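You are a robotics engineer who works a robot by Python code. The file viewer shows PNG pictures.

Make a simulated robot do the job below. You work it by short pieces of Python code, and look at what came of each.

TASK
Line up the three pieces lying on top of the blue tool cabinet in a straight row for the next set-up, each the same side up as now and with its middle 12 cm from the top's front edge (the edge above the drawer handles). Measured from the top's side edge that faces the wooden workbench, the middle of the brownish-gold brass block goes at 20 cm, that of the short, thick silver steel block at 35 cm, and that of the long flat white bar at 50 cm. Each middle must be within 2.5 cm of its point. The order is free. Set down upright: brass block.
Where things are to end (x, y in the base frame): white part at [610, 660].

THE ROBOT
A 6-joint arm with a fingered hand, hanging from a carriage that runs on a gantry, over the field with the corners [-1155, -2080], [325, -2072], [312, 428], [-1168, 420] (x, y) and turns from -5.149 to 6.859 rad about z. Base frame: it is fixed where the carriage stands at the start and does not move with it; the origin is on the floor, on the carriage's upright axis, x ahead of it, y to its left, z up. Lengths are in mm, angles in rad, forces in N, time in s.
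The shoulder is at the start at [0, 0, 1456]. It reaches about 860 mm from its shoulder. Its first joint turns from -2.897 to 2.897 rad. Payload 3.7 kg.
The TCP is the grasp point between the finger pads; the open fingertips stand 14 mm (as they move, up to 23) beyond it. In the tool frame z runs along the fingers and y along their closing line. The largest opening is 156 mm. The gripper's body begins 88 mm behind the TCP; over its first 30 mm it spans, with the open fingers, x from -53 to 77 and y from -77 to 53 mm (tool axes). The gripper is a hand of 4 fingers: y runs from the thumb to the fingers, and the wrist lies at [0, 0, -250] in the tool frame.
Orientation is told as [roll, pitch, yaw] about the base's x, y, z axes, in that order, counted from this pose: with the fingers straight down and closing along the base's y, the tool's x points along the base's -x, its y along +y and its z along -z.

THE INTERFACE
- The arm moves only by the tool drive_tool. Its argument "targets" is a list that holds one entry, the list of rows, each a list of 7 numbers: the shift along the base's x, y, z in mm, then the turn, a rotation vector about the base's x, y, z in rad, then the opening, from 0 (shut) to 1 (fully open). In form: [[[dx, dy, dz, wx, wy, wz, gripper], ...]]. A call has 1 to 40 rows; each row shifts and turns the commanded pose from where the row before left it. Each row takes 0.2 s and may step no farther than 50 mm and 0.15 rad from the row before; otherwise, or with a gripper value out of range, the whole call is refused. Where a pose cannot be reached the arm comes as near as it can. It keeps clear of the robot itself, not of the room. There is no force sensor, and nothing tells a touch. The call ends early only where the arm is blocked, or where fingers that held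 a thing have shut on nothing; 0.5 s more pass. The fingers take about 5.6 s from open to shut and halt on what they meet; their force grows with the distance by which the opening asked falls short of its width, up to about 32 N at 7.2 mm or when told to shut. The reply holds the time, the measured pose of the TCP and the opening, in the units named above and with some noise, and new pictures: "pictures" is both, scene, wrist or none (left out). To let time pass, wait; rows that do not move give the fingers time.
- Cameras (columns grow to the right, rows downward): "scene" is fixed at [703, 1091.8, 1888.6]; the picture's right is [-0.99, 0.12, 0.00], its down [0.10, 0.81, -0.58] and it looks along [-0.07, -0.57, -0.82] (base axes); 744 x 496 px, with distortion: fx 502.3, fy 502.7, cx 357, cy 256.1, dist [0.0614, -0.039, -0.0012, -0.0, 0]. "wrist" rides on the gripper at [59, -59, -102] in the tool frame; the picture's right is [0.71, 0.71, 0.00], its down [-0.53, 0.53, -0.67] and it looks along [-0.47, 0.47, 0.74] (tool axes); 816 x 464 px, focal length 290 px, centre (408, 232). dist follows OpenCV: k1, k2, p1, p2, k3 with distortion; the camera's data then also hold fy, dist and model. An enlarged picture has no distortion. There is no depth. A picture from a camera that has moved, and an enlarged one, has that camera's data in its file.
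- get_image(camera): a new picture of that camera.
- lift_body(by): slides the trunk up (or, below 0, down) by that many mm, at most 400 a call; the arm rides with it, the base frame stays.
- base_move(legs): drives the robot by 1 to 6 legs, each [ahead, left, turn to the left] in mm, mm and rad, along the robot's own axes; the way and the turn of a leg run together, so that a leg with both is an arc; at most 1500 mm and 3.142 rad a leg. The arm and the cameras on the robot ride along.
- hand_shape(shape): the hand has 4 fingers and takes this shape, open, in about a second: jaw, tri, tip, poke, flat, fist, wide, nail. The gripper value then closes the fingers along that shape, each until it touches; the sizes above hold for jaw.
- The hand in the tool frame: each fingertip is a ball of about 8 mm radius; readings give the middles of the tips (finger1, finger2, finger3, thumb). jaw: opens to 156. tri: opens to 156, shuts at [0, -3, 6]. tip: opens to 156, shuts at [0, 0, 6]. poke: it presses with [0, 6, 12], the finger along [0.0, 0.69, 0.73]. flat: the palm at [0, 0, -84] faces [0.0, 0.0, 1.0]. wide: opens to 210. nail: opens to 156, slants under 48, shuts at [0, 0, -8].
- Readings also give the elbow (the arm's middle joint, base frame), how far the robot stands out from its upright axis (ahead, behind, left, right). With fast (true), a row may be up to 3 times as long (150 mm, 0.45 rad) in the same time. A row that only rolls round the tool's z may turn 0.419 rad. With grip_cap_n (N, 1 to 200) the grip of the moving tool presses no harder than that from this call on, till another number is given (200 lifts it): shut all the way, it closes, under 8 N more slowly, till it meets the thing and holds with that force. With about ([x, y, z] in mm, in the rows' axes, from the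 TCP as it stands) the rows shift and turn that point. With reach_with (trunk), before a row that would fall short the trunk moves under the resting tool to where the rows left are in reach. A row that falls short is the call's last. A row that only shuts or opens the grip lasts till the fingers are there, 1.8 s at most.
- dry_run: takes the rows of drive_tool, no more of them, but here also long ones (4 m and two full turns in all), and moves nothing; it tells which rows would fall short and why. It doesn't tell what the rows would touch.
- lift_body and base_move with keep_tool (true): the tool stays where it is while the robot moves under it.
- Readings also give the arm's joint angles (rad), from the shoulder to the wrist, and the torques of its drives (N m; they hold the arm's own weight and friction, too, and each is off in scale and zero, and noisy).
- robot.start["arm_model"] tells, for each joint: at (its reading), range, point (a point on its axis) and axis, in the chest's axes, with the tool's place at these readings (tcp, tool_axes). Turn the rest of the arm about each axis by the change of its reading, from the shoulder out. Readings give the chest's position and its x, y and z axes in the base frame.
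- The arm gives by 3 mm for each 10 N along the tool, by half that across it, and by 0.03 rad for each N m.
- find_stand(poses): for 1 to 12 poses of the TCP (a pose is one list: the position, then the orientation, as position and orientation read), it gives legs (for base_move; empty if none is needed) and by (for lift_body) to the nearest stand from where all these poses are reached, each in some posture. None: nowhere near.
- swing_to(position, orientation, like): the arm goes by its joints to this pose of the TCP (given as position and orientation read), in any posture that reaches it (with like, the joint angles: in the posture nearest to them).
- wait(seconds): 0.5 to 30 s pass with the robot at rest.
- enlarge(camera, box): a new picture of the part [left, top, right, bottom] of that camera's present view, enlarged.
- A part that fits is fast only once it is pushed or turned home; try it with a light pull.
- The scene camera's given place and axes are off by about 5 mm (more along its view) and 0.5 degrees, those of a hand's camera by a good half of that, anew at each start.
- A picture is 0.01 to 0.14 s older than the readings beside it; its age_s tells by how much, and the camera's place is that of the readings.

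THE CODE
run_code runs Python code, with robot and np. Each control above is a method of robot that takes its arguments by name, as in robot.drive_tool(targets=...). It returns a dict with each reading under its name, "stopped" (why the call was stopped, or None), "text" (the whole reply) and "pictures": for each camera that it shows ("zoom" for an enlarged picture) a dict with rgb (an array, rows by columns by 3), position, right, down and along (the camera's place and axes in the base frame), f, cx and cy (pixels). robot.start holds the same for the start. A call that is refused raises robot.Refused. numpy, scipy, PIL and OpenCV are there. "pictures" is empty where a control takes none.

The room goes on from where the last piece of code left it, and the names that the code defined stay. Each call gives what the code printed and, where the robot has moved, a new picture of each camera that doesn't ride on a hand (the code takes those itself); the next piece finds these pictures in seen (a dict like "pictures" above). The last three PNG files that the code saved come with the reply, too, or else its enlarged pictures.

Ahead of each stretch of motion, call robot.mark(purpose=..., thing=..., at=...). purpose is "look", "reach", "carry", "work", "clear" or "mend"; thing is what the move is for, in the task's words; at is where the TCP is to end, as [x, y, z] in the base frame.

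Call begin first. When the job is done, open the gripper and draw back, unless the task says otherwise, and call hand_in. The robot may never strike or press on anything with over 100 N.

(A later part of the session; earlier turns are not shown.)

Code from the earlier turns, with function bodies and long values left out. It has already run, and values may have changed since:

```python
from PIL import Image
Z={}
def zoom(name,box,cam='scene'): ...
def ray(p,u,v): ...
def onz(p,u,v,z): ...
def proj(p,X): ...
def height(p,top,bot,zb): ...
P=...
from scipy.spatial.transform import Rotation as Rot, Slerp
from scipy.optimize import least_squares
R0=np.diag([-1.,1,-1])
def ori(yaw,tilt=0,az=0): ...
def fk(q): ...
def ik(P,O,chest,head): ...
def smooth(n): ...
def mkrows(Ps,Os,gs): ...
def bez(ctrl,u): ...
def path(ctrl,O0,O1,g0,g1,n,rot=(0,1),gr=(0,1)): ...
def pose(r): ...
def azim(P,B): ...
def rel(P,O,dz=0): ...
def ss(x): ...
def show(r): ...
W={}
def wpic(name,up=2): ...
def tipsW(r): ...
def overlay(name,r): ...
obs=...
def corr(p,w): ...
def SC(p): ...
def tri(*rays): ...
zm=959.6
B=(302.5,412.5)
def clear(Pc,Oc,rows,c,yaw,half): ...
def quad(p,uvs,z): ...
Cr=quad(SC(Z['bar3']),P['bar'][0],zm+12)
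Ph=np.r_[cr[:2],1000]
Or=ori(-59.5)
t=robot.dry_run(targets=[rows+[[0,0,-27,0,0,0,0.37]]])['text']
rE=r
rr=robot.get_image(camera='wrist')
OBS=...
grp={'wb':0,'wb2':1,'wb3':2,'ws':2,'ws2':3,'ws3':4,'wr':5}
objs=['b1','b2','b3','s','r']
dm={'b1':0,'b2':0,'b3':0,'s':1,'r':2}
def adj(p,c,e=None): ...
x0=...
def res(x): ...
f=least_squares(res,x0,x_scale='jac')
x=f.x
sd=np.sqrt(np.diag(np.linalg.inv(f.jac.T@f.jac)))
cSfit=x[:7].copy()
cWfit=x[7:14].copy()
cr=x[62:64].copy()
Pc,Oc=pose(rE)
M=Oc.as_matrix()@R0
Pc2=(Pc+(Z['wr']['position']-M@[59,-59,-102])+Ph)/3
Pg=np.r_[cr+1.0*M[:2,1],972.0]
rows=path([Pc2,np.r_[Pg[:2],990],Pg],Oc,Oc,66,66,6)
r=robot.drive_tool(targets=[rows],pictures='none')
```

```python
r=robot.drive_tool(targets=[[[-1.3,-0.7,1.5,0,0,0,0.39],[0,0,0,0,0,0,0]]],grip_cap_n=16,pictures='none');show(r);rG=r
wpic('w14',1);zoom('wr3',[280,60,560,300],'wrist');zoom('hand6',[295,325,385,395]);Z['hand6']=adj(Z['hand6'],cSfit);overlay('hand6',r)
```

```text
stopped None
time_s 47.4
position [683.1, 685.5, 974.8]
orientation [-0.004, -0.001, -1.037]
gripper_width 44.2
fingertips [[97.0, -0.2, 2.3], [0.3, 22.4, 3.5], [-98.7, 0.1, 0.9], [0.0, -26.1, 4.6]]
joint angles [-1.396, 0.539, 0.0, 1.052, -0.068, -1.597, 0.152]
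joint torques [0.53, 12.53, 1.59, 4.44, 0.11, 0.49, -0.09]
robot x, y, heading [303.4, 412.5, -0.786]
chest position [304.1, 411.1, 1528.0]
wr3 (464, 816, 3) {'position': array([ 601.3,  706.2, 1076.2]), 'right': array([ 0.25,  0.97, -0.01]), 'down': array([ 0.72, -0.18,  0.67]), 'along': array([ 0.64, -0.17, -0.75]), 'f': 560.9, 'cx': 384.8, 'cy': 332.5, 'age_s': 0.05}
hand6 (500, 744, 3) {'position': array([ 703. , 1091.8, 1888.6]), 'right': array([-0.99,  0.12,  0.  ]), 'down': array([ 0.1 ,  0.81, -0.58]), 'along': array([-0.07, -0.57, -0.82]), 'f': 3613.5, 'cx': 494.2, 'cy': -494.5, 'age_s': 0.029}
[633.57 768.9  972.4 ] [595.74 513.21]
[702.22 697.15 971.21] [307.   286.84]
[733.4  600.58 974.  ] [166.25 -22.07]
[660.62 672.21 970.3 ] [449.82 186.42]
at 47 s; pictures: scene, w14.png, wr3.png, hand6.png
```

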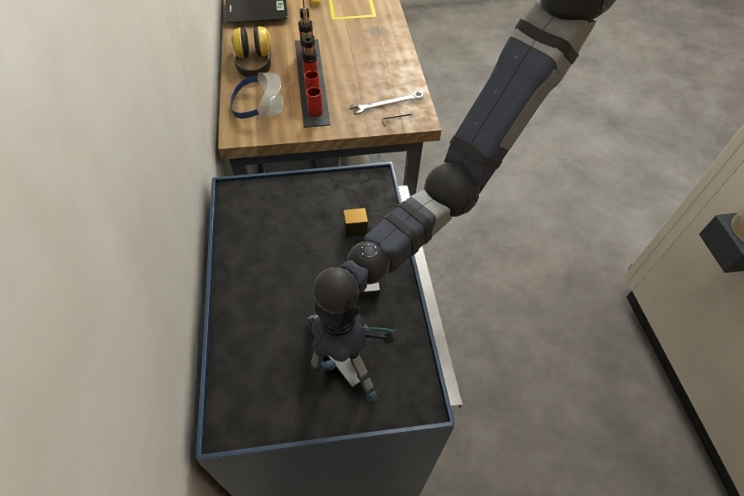

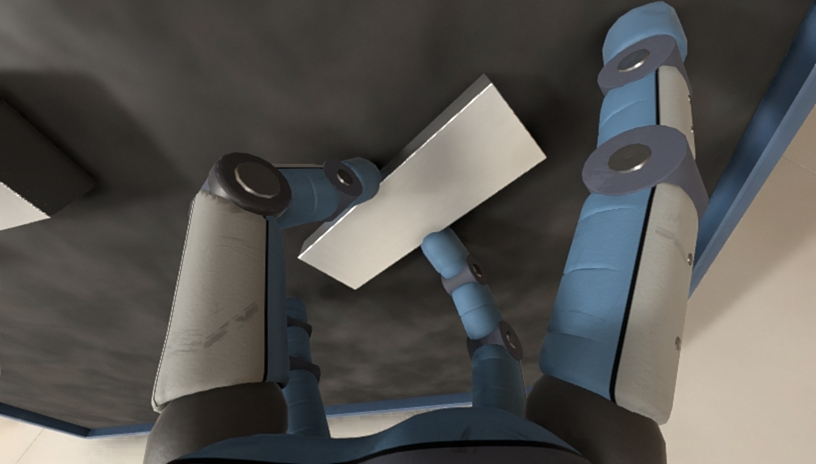

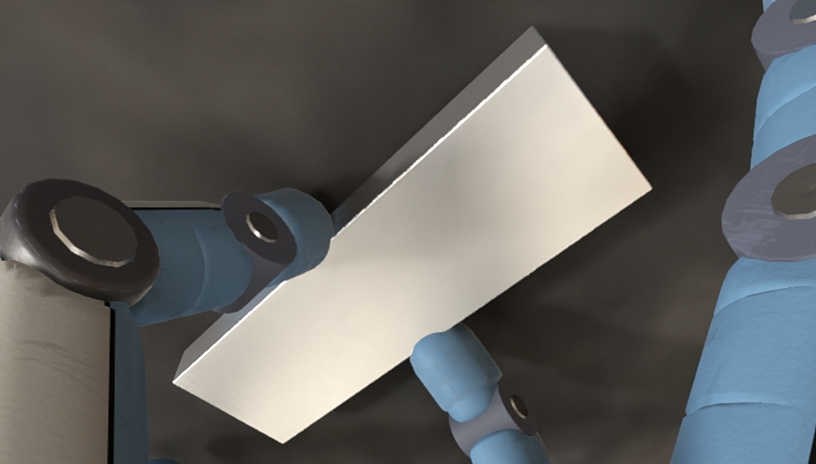

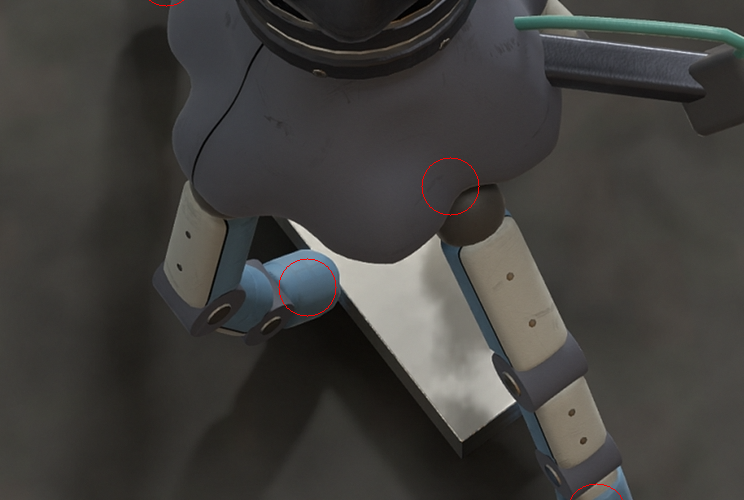

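```python
print(robot.dry_run(targets=[[[0,0,0,0,0,0,0]]])['text'])
print(rG['text'])
wpic('w15',2);zoom('hand7',[305,345,350,380])
```

```text
every row is in reach
fingertips at the last pose, as now bent (base frame): [[633.0, 769.0, 971.0], [701.0, 696.0, 970.0], [732.0, 600.0, 973.0], [660.0, 672.0, 970.0]]
time_s: 47.4
position: [683.1, 685.5, 974.8]
orientation: [-0.004, -0.001, -1.037]
gripper_width: 44.2
shape: tip
fingertips: [[97.0, -0.2, 2.3], [0.3, 22.4, 3.5], [-98.7, 0.1, 0.9], [0.0, -26.1, 4.6]]
joint angles: [-1.396, 0.539, 0.0, 1.052, -0.068, -1.597, 0.152]
joint torques: [0.53, 12.53, 1.59, 4.44, 0.11, 0.49, -0.09]
elbow: [471.9, 532.3, 1256.4]
joints allow a turn about the tool's z of: [2.967, -3.491]
trunk travel left (down, up): [-595.0, 84.0]
robot x, y, heading: [303.4, 412.5, -0.786]
stands out: [300.0, 94.0, 530.0, 94.0]
chest position: [304.1, 411.1, 1528.0]
chest axes: [[0.7102, -0.704, 0.0], [0.704, 0.7102, 0.0], [0.0, 0.0, 1.0]]
hand7 (500, 744, 3) {'position': array([ 703. , 1091.8, 1888.6]), 'right': array([-0.99,  0.12,  0.  ]), 'down': array([ 0.1 ,  0.81, -0.58]), 'along': array([-0.07, -0.57, -0.82]), 'f': 7218.6, 'cx': 794.5, 'cy': -1273.7, 'age_s': 0.029}
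at 47 s; pictures: scene, w15.png, hand7.png
```

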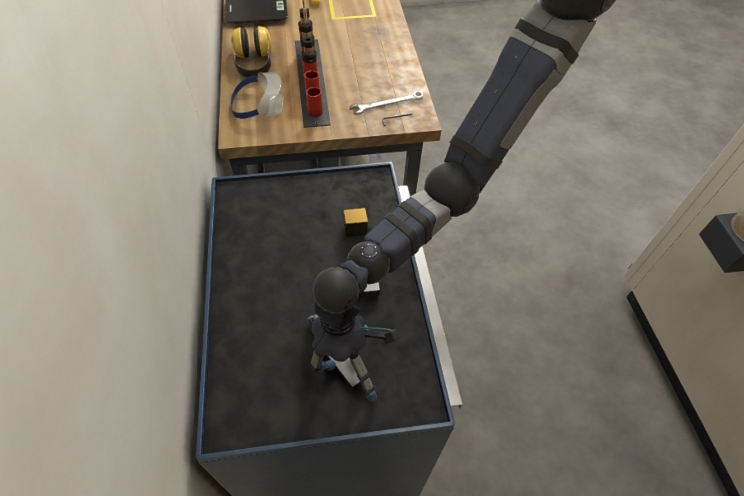

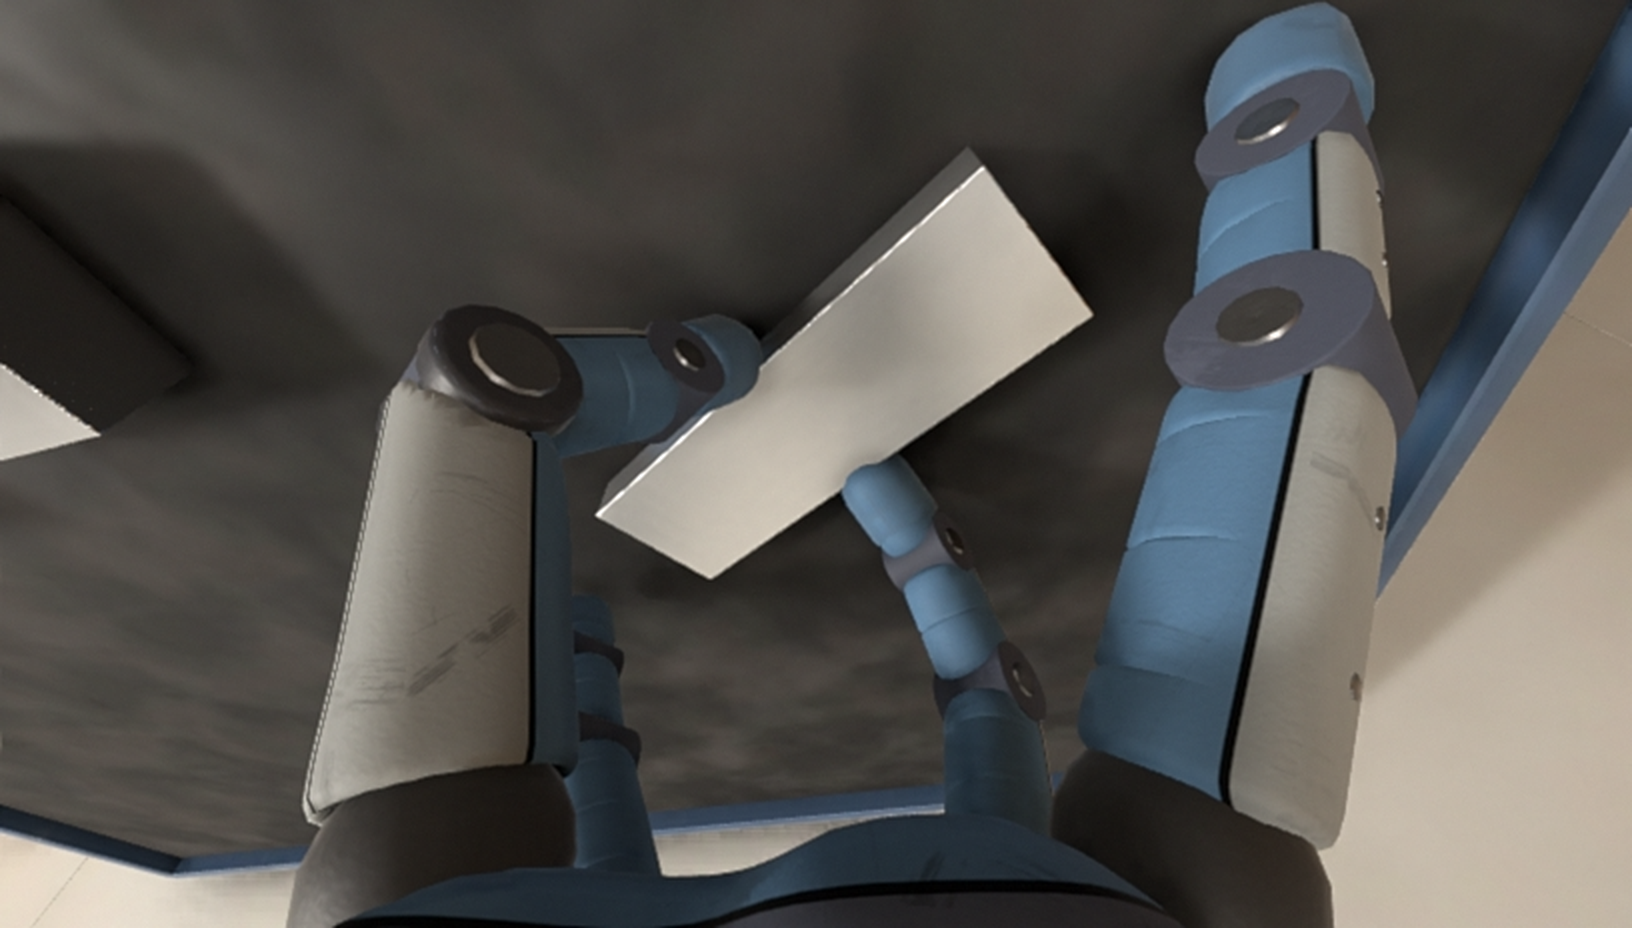

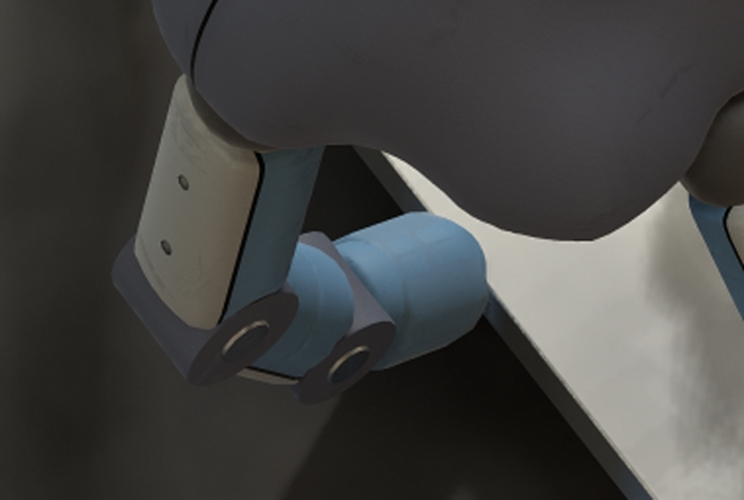

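```python
Pc,Oc=pose(rG);Pt=Pc+np.r_[np.array([611.2,660.5])-cr,0]
ctrl=[Pc,Pc+[0,0,16],Pc+[0,0,16],Pt+[0,0,16],Pt+[0,0,14],Pt+[0,0,6]]
rows=path(ctrl,Oc,Oc,0,0,11)
t=robot.dry_run(targets=[rows])['text'];print(t)
if 'every row' in t:
    robot.mark(purpose='carry',thing='white bar',at=Pt.round().tolist())
    r=robot.drive_tool(targets=[rows],pictures='none');show(r);print(Pt)
    wpic('w16',1)
    a=W['w15']['rgb'][60:310,280:570];b=W['w16']['rgb'][60:310,280:570]
    Image.fromarray(np.hstack([a,b])).resize((1450,625),Image.LANCZOS).save('cmp.png')
```

```text
rows 11 max step 12.5 0.0
every row is in reach
fingertips at the last pose, as now bent (base frame): [[562.0, 744.0, 977.0], [630.0, 671.0, 976.0], [661.0, 575.0, 979.0], [589.0, 647.0, 976.0]]
stopped None
time_s 50.0
position [610.0, 659.8, 979.6]
orientation [-0.004, -0.001, -1.037]
gripper_width 40.0
fingertips [[90.7, 0.2, 3.9], [-0.2, 23.1, 4.0], [-93.4, -0.3, 4.5], [-0.2, -25.2, 5.2]]
joint angles [-1.459, 0.288, 0.0, 1.48, -0.009, -1.773, 0.154]
joint torques [0.62, 10.4, 1.36, 5.81, 0.06, 0.18, -0.08]
robot x, y, heading [303.4, 412.5, -0.786]
chest position [304.1, 411.0, 1528.0]
[612.12 660.34 974.8 ]
at 50 s; pictures: scene, w16.png, cmp.png
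```

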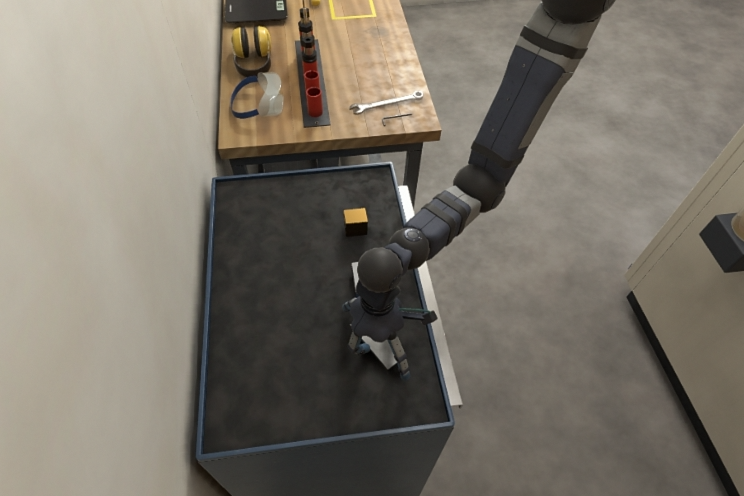

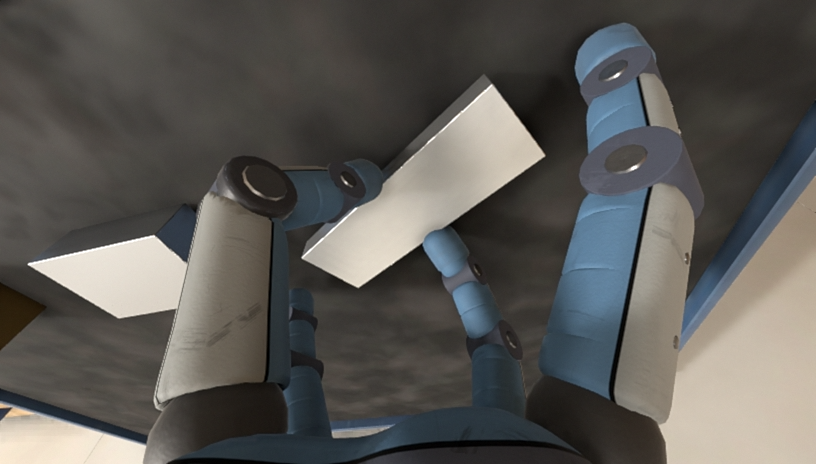

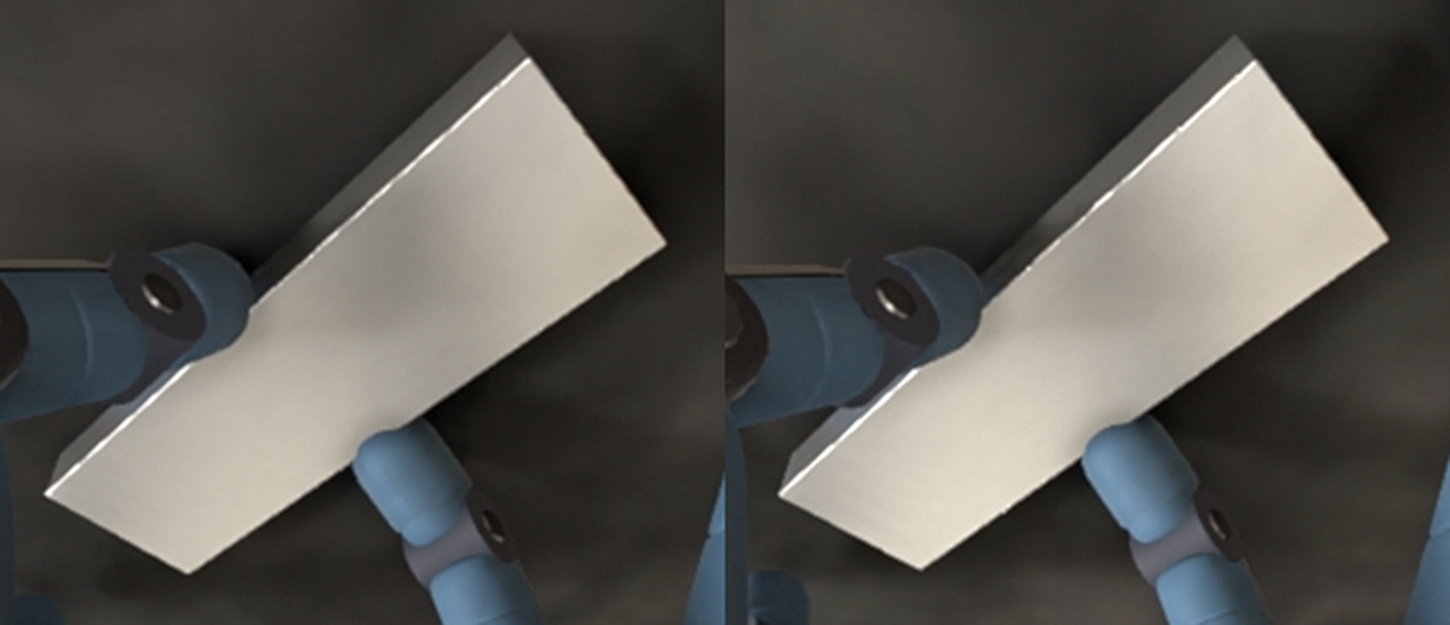

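```python
r=robot.drive_tool(targets=[[[1,0,-2.5,0,0,0,0],[0.5,0,-2,0,0,0,0]]],pictures='none');show(r)
Pc,Oc=pose(r);Pe=np.array([585,655,1105.]);Oe=ori(-59.5,16,azim(Pe,B))
rows=path([Pc,Pc+[0,0,70],Pe],Oc,Oe,62,156,14,rot=(0.3,1),gr=(0.05,1))
t=robot.dry_run(targets=[rows])['text'];print(t)
if not r['stopped'] and 'every row' in t:
    robot.mark(purpose='clear',thing='white bar',at=Pe.tolist())
    r=robot.drive_tool(targets=[[[0,0,0,0,0,0,0.4]]],pictures='none');show(r)
    if r['gripper_width']>50:
        r=robot.drive_tool(targets=[rows],pictures='none');show(r)
wpic('w17',1);zoom('fin',[250,190,490,400])
```

```text
stopped None
time_s 50.7
position [612.6, 660.2, 974.8]
orientation [-0.003, -0.001, -1.037]
gripper_width 40.5
fingertips [[90.7, 0.2, 3.9], [-0.2, 23.1, 4.0], [-93.4, -0.3, 4.5], [0.0, -25.9, 5.6]]
joint angles [-1.456, 0.291, 0.0, 1.461, -0.009, -1.756, 0.152]
joint torques [0.7, 9.02, 1.01, 5.0, 0.04, 0.18, -0.05]
robot x, y, heading [303.4, 412.5, -0.784]
chest position [304.1, 411.1, 1528.1]
rows 14 max step 14.9 0.045
every row is in reach
fingertips at the last pose, as now bent (base frame): [[540.0, 733.0, 1106.0], [605.0, 667.0, 1108.0], [634.0, 575.0, 1097.0], [564.0, 643.0, 1093.0]]
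stopped None
time_s 52.4
position [613.6, 660.2, 976.1]
orientation [-0.003, -0.001, -1.037]
gripper_width 63.3
fingertips [[114.3, 1.0, -11.1], [-0.7, 38.2, 6.4], [-114.0, -0.2, -11.3], [0.0, -38.4, 6.5]]
joint angles [-1.457, 0.291, 0.0, 1.457, -0.009, -1.754, 0.152]
joint torques [-0.07, 9.68, 0.98, 5.31, -0.01, 0.11, -0.04]
robot x, y, heading [303.4, 412.5, -0.786]
chest position [304.2, 411.1, 1528.0]
stopped None
time_s 55.7
position [585.7, 655.2, 1105.3]
orientation [0.279, 0.045, -1.034]
gripper_width 126.1
fingertips [[115.7, -0.1, -10.9], [0.2, 72.9, 7.0], [-113.8, 0.1, -9.8], [-0.5, -73.7, 6.1]]
joint angles [-1.494, 0.136, 0.0, 2.155, -0.009, -2.009, 0.19]
joint torques [0.28, 7.66, 1.24, 5.09, 0.04, 0.45, -0.12]
robot x, y, heading [303.4, 412.5, -0.786]
chest position [304.2, 411.1, 1528.0]
fin (500, 744, 3) {'position': array([ 703. , 1091.8, 1888.6]), 'right': array([-0.99,  0.12,  0.  ]), 'down': array([ 0.1 ,  0.81, -0.58]), 'along': array([-0.07, -0.57, -0.82]), 'f': 1201.2, 'cx': 341.1, 'cy': 157.6, 'age_s': 0.035}
at 56 s; pictures: scene, w17.png, fin.png
```

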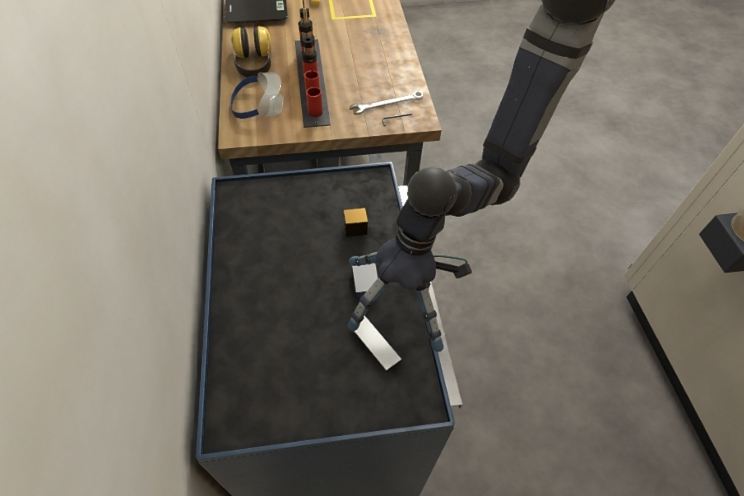

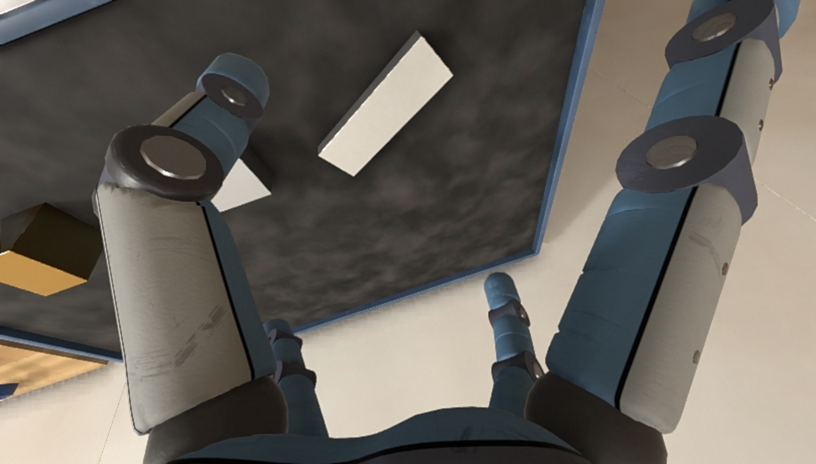

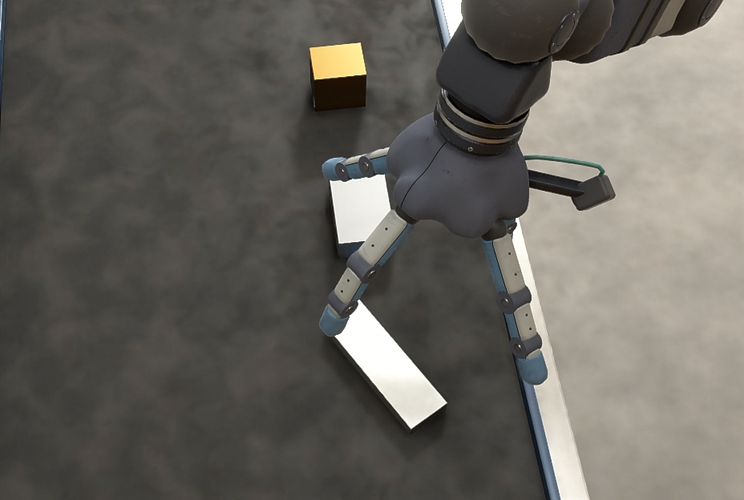

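```python
A=lambda k:adj(Z[k],cSfit)
fa,fb=onz(A('c1'),317,342,968)[:2],onz(A('c2'),420,175,968)[:2]
sa,sb=onz(A('c1'),180,146,970)[:2],onz(A('c4'),440,212,970)[:2]
ey=(fb-fa)/np.linalg.norm(fb-fa);ex=np.array([ey[1],-ey[0]]);cor=fa+ey*(((sa+sb)/2-fa)@ey)
p=A('fin')
mb=quad(p,[(309,47),(360,42),(367,74),(314,79)],1009.3).mean(0)[:2]
k=onz(p,337,244,984.6)[:2];print('steel corner',k,onz(p,330,182,984.6),onz(adj(W['w17'],cWfit),271,194,984.6));ms=k-[25.2,37.9]
mr=quad(adj(W['w17'],cWfit),[(318,154),(422,36),(453,75),(353,176)],972.1).mean(0)[:2]
print('bar by scene',onz(p,447,404,972.1),onz(p,411,429,972.1))
for n_,m in(('brass',mb),('steel',ms),('bar',mr)):print(n_,m,'from front',round((m-cor)@ex,1),'from side',round((m-cor)@ey,1))
```

```text
[[ 639.03  339.82 1009.3 ]
 [ 589.56  339.39 1009.3 ]
 [ 588.17  379.73 1009.3 ]
 [ 638.52  379.8  1009.3 ]] mid [ 613.82  359.68 1009.3 ]
   49.5 -179.5
   40.4 92.0
   50.4 0.1
   40.0 -89.3
steel corner [636.82 547.72] [635.31 481.5  984.6 ] [634.63 547.47 984.6 ]
[[621.51 598.33 972.1 ]
 [563.81 702.93 972.1 ]
 [596.72 721.34 972.1 ]
 [655.77 616.21 972.1 ]] mid [609.45 659.7  972.1 ]
   119.5 118.9
   37.7 29.2
   120.6 -60.7
   38.6 -152.4
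bar by scene [564.91 702.46 972.1 ] [597.41 720.28 972.1 ]
brass [613.82 359.68] from front 121.7 from side 200.3
steel [611.62 509.82] from front 120.3 from side 350.5
bar [609.45 659.7 ] from front 118.9 from side 500.4
at 56 s; pictures: none, as the robot has not moved
```

Request:
hand_in()

```text
Handed in.
```

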